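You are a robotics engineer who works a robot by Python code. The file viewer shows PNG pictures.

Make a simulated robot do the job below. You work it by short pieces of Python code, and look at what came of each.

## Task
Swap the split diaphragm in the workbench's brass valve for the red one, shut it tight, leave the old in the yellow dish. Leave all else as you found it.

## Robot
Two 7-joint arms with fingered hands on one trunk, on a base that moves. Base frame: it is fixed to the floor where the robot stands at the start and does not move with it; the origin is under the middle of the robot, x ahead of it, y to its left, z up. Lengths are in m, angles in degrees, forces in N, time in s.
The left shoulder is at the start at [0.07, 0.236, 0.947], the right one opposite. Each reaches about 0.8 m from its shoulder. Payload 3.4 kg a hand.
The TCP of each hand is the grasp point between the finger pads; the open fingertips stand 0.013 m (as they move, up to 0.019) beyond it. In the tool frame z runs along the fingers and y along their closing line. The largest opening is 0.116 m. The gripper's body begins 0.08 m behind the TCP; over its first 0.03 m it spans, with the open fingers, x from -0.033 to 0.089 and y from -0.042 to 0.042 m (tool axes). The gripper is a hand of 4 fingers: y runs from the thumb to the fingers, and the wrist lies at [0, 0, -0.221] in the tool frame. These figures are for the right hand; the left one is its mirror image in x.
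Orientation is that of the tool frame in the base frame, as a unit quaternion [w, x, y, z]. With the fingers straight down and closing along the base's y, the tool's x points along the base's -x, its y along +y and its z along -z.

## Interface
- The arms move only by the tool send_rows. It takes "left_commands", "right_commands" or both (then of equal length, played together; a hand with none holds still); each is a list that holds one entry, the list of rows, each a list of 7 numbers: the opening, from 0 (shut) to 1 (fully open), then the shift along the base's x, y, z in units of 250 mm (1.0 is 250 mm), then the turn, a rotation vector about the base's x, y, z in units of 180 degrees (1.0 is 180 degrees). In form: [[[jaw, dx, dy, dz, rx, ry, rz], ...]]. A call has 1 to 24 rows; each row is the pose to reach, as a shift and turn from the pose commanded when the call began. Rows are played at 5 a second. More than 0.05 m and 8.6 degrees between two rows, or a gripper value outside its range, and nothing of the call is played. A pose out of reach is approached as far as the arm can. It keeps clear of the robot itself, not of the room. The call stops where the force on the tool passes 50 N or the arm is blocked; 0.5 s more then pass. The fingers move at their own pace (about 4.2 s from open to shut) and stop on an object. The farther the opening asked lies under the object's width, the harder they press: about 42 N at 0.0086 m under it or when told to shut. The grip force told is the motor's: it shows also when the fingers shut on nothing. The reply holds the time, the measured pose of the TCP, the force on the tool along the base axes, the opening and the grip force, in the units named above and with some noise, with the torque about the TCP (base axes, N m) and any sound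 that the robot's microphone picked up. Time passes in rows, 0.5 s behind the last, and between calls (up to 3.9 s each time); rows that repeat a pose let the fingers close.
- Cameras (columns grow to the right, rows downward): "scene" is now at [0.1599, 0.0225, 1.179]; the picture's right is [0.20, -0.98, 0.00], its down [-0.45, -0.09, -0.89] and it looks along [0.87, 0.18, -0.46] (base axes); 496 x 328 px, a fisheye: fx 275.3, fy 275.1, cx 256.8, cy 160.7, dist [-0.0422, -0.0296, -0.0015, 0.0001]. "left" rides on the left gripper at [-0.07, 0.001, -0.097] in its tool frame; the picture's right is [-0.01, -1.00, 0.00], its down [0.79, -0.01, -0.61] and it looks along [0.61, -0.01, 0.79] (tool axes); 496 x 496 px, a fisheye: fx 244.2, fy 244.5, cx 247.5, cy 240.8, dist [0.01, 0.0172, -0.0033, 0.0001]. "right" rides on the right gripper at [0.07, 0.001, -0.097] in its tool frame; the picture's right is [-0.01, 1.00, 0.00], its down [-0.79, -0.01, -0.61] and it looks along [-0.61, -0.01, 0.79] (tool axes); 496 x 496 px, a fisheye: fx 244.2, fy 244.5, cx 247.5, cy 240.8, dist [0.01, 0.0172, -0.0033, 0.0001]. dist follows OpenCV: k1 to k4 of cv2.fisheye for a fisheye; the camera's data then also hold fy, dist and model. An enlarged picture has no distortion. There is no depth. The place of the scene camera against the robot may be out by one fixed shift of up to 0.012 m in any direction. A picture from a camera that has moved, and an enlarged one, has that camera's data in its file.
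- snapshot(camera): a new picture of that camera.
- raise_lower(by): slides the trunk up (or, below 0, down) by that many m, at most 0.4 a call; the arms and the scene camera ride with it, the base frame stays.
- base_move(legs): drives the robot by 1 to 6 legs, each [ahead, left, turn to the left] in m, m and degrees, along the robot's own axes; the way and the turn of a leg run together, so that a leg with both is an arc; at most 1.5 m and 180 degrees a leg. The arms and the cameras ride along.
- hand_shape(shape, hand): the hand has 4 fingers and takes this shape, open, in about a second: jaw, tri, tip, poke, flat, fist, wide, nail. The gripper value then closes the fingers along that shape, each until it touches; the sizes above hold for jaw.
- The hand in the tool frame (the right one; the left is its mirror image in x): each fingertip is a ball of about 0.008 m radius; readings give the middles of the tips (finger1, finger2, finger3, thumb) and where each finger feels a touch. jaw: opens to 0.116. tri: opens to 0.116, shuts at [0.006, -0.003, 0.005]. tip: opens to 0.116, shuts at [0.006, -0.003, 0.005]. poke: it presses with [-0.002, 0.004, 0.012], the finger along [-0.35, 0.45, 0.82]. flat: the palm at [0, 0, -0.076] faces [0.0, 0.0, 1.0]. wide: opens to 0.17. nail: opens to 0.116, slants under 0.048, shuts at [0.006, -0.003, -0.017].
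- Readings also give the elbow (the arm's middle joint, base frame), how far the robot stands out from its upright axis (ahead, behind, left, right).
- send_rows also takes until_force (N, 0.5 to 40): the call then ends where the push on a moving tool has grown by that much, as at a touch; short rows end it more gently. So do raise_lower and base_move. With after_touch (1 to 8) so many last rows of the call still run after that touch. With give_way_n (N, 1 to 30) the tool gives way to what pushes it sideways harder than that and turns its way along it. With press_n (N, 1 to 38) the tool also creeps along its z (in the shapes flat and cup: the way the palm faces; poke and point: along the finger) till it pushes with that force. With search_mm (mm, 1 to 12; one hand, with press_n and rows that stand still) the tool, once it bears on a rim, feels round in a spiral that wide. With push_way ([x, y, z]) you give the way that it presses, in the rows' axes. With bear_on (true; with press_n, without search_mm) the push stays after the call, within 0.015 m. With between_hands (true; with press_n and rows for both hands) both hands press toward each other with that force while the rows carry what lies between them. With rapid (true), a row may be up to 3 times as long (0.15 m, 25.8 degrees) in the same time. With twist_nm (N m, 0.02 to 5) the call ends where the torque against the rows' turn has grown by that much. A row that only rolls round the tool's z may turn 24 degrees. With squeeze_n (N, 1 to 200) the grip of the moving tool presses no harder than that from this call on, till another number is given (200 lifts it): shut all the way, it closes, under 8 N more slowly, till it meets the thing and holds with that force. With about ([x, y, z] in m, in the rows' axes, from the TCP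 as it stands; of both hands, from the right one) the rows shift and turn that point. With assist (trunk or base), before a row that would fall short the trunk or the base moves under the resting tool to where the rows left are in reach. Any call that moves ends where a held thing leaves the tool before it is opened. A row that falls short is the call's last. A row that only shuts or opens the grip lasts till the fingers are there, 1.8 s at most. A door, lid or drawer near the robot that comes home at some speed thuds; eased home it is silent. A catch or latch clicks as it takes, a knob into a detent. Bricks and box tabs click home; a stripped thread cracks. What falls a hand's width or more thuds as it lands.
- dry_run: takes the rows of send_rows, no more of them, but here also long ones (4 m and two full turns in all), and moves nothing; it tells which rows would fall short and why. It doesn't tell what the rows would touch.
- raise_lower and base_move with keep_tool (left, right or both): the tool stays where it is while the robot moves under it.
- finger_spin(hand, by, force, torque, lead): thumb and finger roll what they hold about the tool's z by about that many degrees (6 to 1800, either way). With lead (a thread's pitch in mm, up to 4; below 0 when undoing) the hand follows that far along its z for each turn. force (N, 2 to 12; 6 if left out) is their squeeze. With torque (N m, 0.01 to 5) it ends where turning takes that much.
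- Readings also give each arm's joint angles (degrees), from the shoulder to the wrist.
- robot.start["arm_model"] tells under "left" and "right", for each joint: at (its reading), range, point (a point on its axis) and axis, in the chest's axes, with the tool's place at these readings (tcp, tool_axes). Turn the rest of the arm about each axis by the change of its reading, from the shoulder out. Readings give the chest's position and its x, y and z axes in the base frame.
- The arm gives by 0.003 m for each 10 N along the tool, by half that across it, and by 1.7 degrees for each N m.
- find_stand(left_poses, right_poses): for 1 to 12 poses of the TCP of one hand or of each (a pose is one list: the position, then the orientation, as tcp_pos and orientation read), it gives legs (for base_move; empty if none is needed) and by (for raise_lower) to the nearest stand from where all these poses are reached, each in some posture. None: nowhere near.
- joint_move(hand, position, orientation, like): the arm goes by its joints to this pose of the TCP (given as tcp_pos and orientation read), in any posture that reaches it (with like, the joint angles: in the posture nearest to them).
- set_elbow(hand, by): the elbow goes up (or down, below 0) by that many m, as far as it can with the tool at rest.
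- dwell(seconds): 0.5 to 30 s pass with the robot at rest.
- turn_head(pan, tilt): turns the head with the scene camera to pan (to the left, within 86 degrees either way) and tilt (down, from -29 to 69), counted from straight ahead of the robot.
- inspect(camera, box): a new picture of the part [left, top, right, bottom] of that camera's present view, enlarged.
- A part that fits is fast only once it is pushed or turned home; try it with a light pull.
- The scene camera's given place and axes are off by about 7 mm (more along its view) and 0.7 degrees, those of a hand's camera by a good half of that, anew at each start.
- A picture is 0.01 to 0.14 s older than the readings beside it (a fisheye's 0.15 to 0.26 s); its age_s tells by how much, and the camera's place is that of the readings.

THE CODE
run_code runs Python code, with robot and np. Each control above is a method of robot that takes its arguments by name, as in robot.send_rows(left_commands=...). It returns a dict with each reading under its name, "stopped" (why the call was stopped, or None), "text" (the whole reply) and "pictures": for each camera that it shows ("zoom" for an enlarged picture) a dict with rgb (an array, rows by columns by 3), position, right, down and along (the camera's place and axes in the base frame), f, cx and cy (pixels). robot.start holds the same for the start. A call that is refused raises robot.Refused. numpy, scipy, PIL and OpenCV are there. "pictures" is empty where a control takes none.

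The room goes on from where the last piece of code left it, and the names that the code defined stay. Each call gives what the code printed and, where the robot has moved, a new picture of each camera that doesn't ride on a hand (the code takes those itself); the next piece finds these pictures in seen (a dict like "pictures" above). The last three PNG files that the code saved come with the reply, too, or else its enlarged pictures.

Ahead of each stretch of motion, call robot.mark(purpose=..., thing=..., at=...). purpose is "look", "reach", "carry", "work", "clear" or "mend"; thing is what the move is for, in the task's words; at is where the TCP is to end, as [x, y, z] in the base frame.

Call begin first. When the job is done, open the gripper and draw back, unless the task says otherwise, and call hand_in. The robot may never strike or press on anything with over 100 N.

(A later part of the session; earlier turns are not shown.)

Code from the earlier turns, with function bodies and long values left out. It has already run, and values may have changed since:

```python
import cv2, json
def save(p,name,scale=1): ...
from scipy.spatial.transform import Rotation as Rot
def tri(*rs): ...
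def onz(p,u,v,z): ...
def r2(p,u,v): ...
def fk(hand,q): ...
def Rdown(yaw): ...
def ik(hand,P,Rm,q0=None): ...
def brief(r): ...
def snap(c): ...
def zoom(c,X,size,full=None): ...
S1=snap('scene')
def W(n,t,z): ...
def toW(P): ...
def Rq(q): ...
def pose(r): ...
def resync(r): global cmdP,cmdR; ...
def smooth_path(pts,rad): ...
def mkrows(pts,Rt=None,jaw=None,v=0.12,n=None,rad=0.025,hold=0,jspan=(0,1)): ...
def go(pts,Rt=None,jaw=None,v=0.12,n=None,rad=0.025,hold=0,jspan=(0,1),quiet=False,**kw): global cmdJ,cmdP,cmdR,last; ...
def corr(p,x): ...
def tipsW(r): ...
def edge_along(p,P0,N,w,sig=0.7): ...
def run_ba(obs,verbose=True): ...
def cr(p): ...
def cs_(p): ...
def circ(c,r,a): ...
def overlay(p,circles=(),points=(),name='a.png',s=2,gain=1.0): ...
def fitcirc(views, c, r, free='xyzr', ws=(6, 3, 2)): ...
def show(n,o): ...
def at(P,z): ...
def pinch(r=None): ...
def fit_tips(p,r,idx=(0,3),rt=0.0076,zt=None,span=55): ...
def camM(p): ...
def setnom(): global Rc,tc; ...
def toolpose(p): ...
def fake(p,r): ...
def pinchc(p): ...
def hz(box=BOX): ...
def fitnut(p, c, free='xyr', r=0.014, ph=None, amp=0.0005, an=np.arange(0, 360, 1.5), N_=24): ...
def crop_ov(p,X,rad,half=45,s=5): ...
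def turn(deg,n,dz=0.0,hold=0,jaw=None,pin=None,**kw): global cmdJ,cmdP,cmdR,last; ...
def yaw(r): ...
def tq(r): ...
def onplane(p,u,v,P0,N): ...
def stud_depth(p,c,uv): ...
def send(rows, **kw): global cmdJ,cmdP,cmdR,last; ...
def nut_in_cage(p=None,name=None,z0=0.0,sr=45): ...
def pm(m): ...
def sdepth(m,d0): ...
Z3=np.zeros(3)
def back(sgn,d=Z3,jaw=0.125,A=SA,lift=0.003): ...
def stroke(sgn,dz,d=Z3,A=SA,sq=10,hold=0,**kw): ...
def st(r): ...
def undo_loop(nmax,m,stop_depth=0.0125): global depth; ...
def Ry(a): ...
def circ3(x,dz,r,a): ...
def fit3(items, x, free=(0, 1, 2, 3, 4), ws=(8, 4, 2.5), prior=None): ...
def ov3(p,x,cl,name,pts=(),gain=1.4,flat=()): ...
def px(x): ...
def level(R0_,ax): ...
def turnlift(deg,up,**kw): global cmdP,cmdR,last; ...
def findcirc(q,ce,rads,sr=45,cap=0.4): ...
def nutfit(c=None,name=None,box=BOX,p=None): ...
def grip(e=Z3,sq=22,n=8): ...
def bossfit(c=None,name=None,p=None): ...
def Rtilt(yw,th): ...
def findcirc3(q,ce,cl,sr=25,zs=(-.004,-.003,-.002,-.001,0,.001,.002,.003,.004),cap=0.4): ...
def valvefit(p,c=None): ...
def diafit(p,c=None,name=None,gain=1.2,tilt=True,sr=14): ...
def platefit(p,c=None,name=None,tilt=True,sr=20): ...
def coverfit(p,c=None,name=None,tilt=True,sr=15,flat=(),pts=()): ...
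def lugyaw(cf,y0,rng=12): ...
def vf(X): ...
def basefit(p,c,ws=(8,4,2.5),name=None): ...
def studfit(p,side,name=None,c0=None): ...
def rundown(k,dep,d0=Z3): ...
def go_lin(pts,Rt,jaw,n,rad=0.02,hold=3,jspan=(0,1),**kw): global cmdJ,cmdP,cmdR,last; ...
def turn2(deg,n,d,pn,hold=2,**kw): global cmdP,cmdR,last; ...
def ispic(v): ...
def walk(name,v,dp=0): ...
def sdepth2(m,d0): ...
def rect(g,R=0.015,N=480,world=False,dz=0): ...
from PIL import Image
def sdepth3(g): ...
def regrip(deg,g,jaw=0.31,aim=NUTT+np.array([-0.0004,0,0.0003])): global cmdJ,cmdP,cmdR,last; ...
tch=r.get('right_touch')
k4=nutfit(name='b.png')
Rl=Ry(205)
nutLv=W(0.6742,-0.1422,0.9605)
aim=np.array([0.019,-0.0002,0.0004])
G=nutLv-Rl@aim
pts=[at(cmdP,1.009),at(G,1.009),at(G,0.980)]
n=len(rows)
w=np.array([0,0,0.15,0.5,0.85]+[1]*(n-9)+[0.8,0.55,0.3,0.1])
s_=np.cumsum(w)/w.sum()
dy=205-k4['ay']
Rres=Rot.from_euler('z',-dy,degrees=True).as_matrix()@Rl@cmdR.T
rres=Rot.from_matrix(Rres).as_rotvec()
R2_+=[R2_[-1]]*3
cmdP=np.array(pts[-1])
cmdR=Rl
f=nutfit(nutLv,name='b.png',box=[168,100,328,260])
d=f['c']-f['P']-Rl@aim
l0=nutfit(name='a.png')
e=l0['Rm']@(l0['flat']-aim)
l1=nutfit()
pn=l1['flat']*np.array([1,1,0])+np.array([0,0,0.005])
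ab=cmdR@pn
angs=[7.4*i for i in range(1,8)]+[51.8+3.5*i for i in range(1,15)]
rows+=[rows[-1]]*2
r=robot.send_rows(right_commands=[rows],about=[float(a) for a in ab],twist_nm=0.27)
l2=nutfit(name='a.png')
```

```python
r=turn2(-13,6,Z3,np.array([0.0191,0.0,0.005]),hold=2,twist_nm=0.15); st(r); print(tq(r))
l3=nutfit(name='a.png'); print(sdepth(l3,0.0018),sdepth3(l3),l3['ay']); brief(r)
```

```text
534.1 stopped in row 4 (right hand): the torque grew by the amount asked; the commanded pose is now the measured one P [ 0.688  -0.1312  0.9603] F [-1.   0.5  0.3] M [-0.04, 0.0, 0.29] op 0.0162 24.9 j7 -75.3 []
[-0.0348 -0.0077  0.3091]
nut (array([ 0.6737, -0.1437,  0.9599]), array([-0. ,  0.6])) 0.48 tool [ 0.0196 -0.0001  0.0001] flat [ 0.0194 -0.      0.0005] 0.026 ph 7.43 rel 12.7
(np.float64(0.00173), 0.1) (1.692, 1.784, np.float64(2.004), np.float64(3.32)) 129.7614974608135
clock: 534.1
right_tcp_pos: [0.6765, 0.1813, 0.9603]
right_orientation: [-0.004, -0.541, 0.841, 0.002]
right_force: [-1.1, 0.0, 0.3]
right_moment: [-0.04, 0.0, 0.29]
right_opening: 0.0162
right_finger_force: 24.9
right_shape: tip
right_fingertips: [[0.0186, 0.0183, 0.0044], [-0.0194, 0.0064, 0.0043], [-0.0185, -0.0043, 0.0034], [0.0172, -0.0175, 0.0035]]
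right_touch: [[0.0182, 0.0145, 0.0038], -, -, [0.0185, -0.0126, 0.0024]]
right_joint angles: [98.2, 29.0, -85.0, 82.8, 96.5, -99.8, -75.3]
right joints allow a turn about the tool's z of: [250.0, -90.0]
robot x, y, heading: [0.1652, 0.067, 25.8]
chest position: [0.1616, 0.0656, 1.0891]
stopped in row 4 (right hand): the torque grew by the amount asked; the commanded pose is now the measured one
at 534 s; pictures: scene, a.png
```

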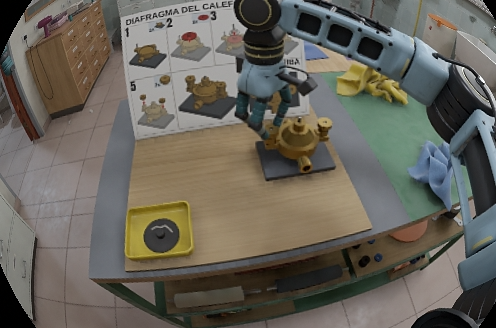

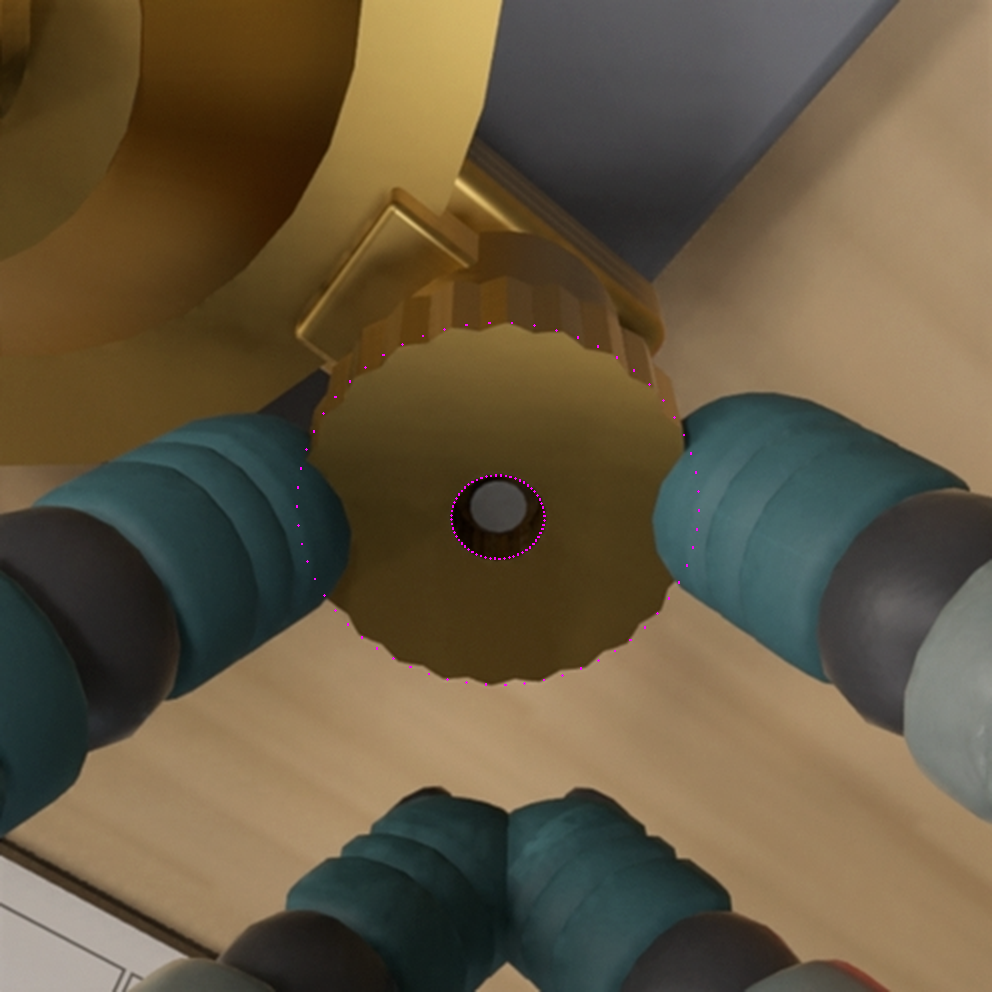

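```python
END=W(0.56,-0.30,1.13)
robot.mark(purpose='clear',thing='brass valve',at=[float(a) for a in END])
r=send([(0.33,Z3,0)]); st(r); print(r.get('right_touch'))
l4=nutfit(name='a.png'); print(sdepth(l4,0.0018),sdepth3(l4),l4['ay'])
print(robot.dry_run(right_commands=[mkrows([at(cmdP,1.04),END],Ry(100),1.0,0.12,14,0.04,0,(0.3,1))[0]])['text'][:100])
```

```text
535.4 None P [ 0.6879 -0.1313  0.9601] F [-0.4  0.1 -0.3] M [-0.04, 0.02, 0.02] op 0.0382 0.1 j7 -74.9 []
None
nut (array([ 0.6747, -0.1432,  0.9607]), array([-0.1,  0.4])) 0.46 tool [ 0.0194 -0.0001 -0.0003] flat [ 0.0192 -0.0001  0.0001] 0.02 ph 6.5 rel 12.0
(np.float64(0.00191), 0.01) (1.864, 1.947, np.float64(1.998), np.float64(3.313)) 129.53409614901972
every row is in reach
right fingertips at the last pose, as now bent (base frame): [[0.603, -0.014,
at 535 s; pictures: scene, a.png
```

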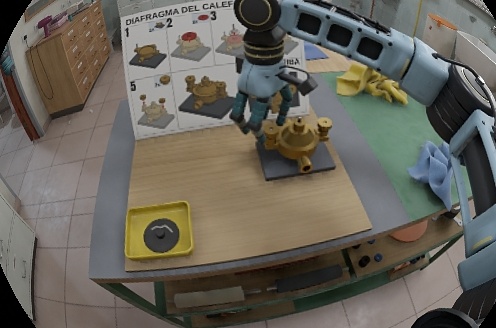

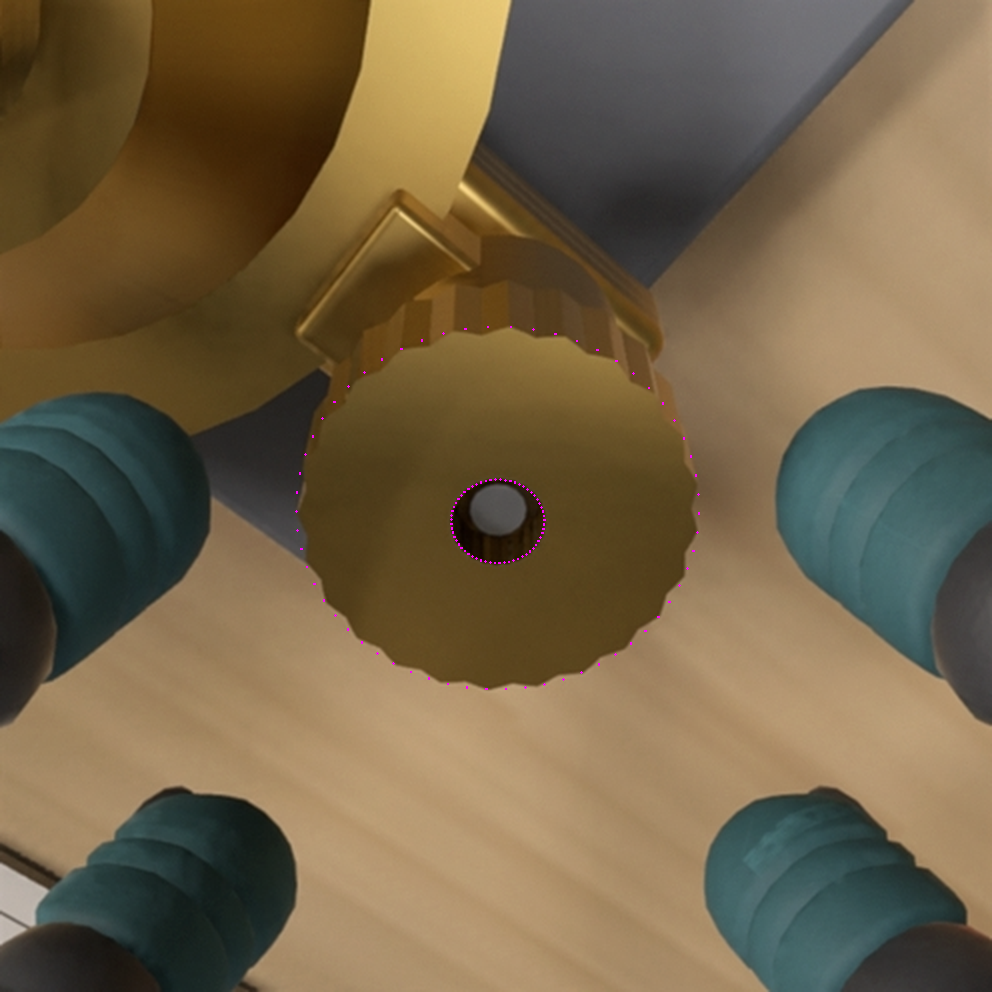

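```python
r=go([at(cmdP,1.04),END],Rt=Ry(110),jaw=1.0,n=14,rad=0.04,hold=2,jspan=(0.3,1),quiet=True); st(r)
z=zoom('scene',W(0.665,-0.19,0.925),100); save(z,'a.png',2)
sc=snap('scene')
zd=robot.inspect(camera='scene',box=[110,180,210,280])['pictures']['zoom']; save(zd,'b.png',2)
Image.fromarray(cv2.resize(np.vstack([np.array(S1['rgb']),np.array(sc['rgb'])]).astype(np.uint8),None,fx=2,fy=2,interpolation=cv2.INTER_CUBIC)).save('c.png')
```

```text
538.7 None P [ 0.5605 -0.2985  1.1294] F [-0.2 -0.2 -0.3] M [0.02, 0.0, -0.03] op 0.1161 0.1 j7 -64.8 []
at 539 s; pictures: scene, a.png, b.png, c.png
```

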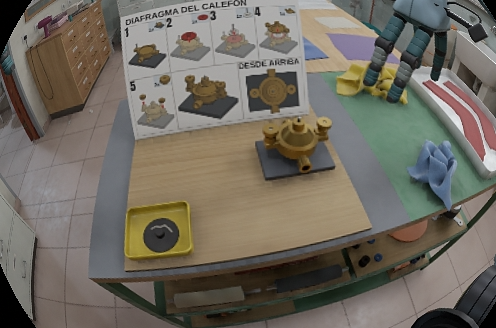

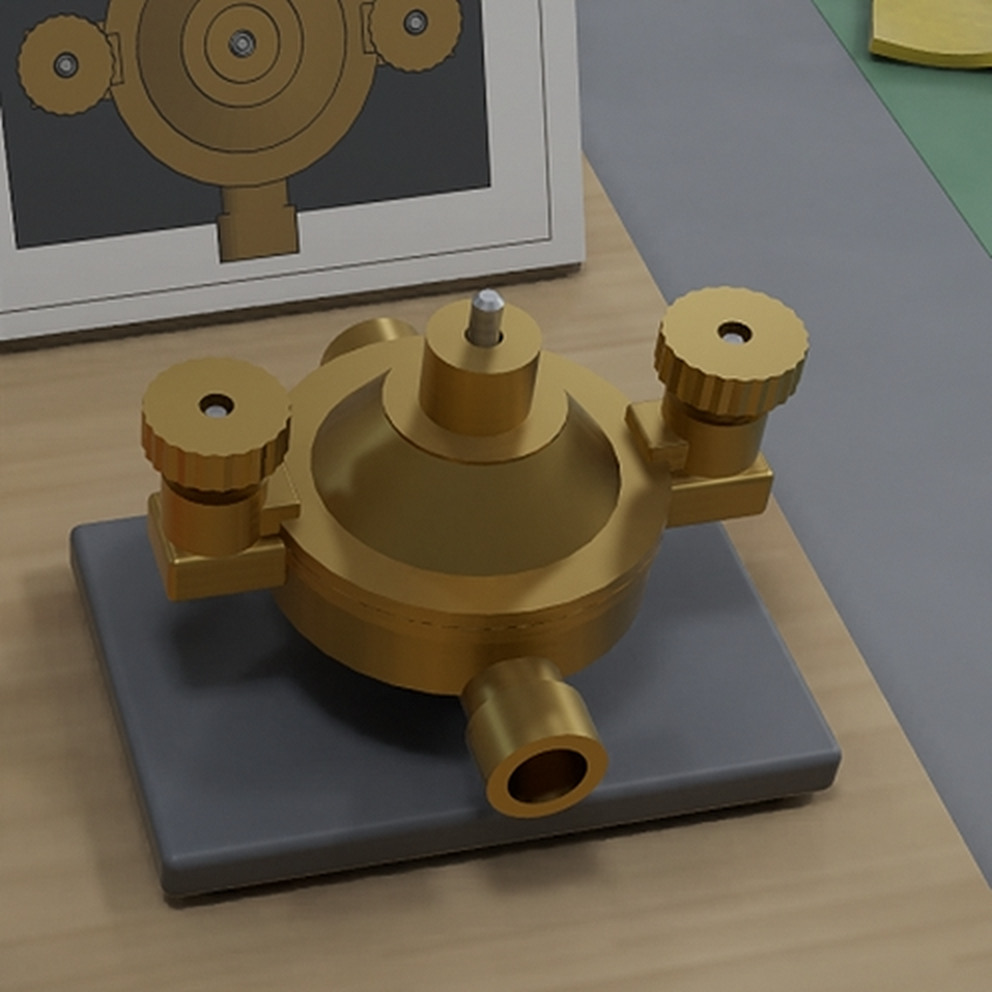

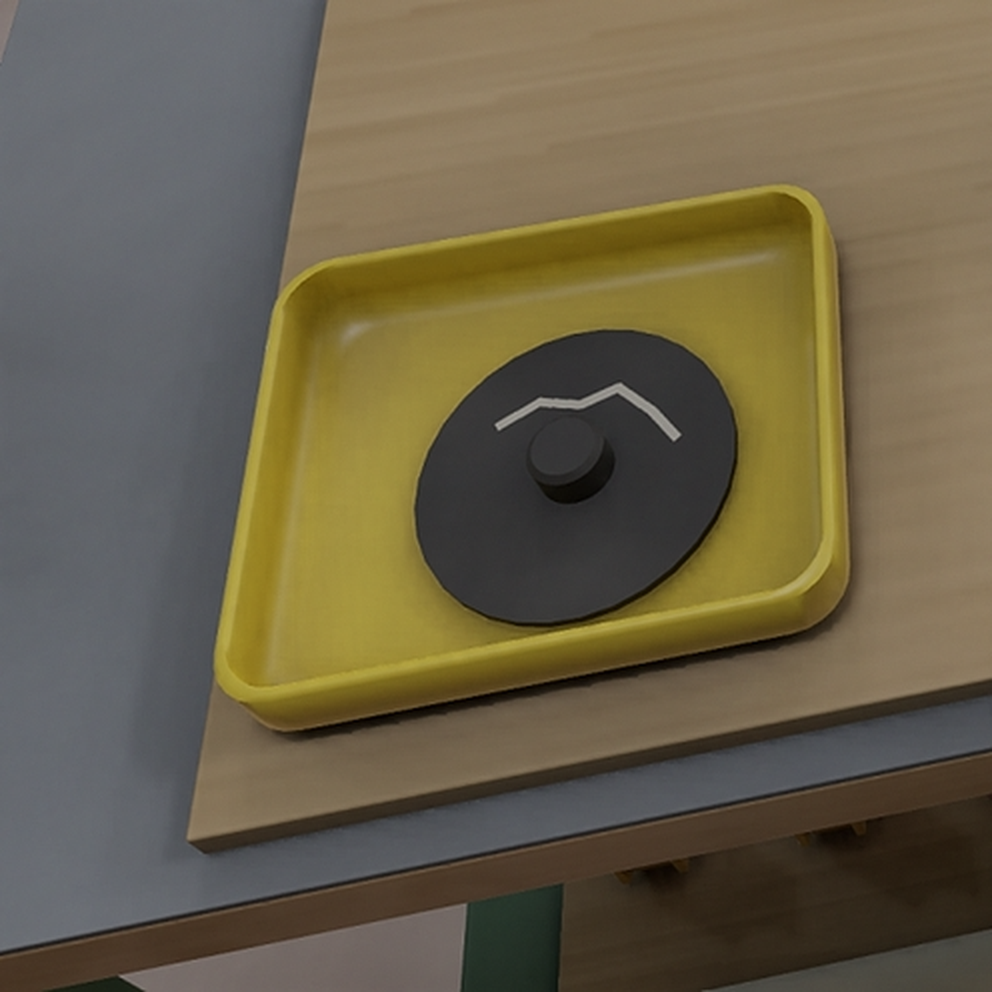

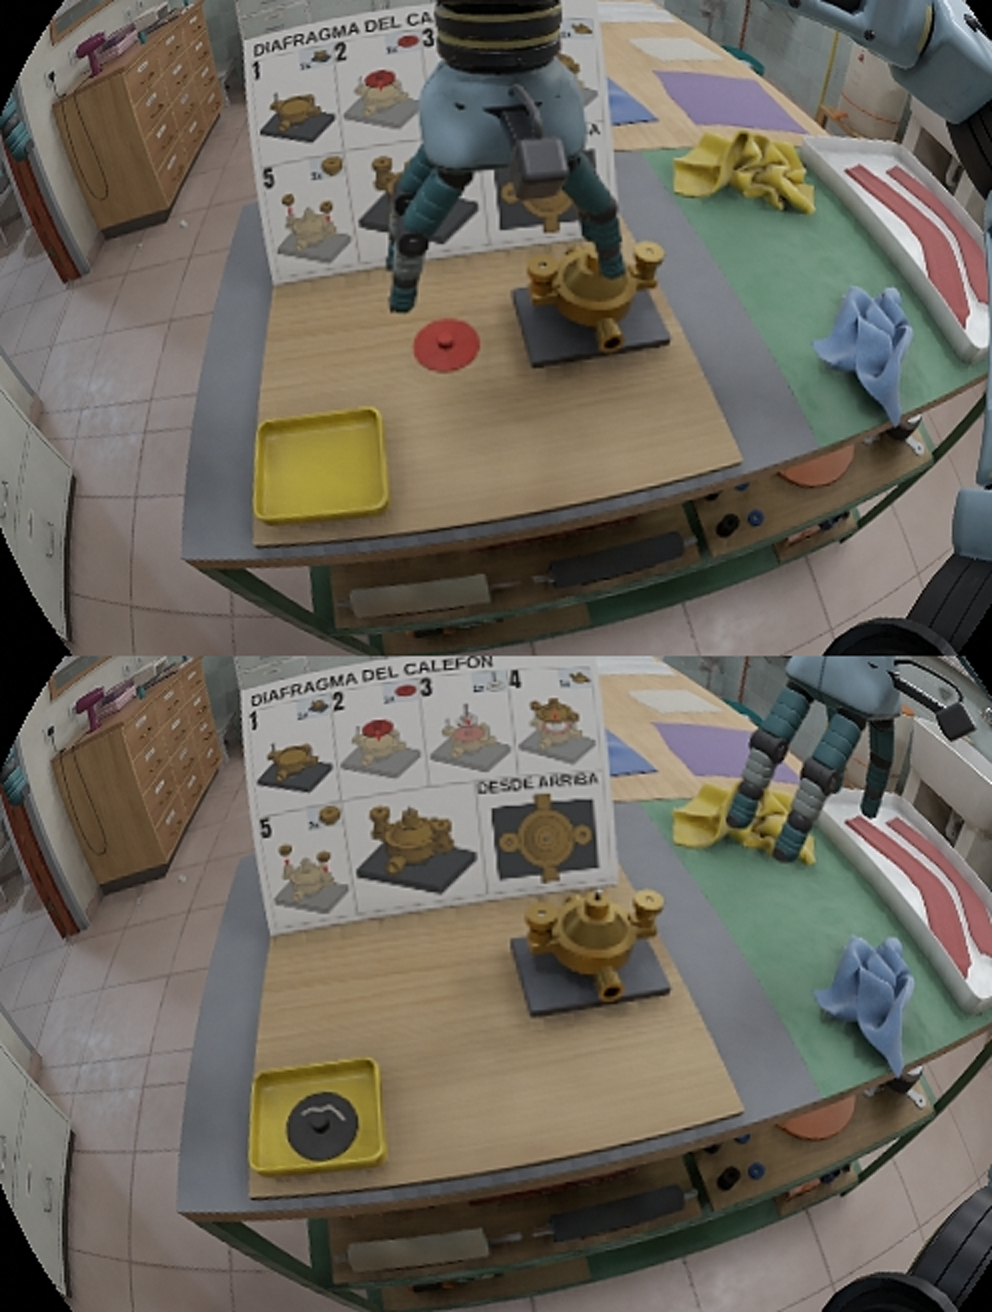

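Request:
hand_in()

```text
Handed in.
```

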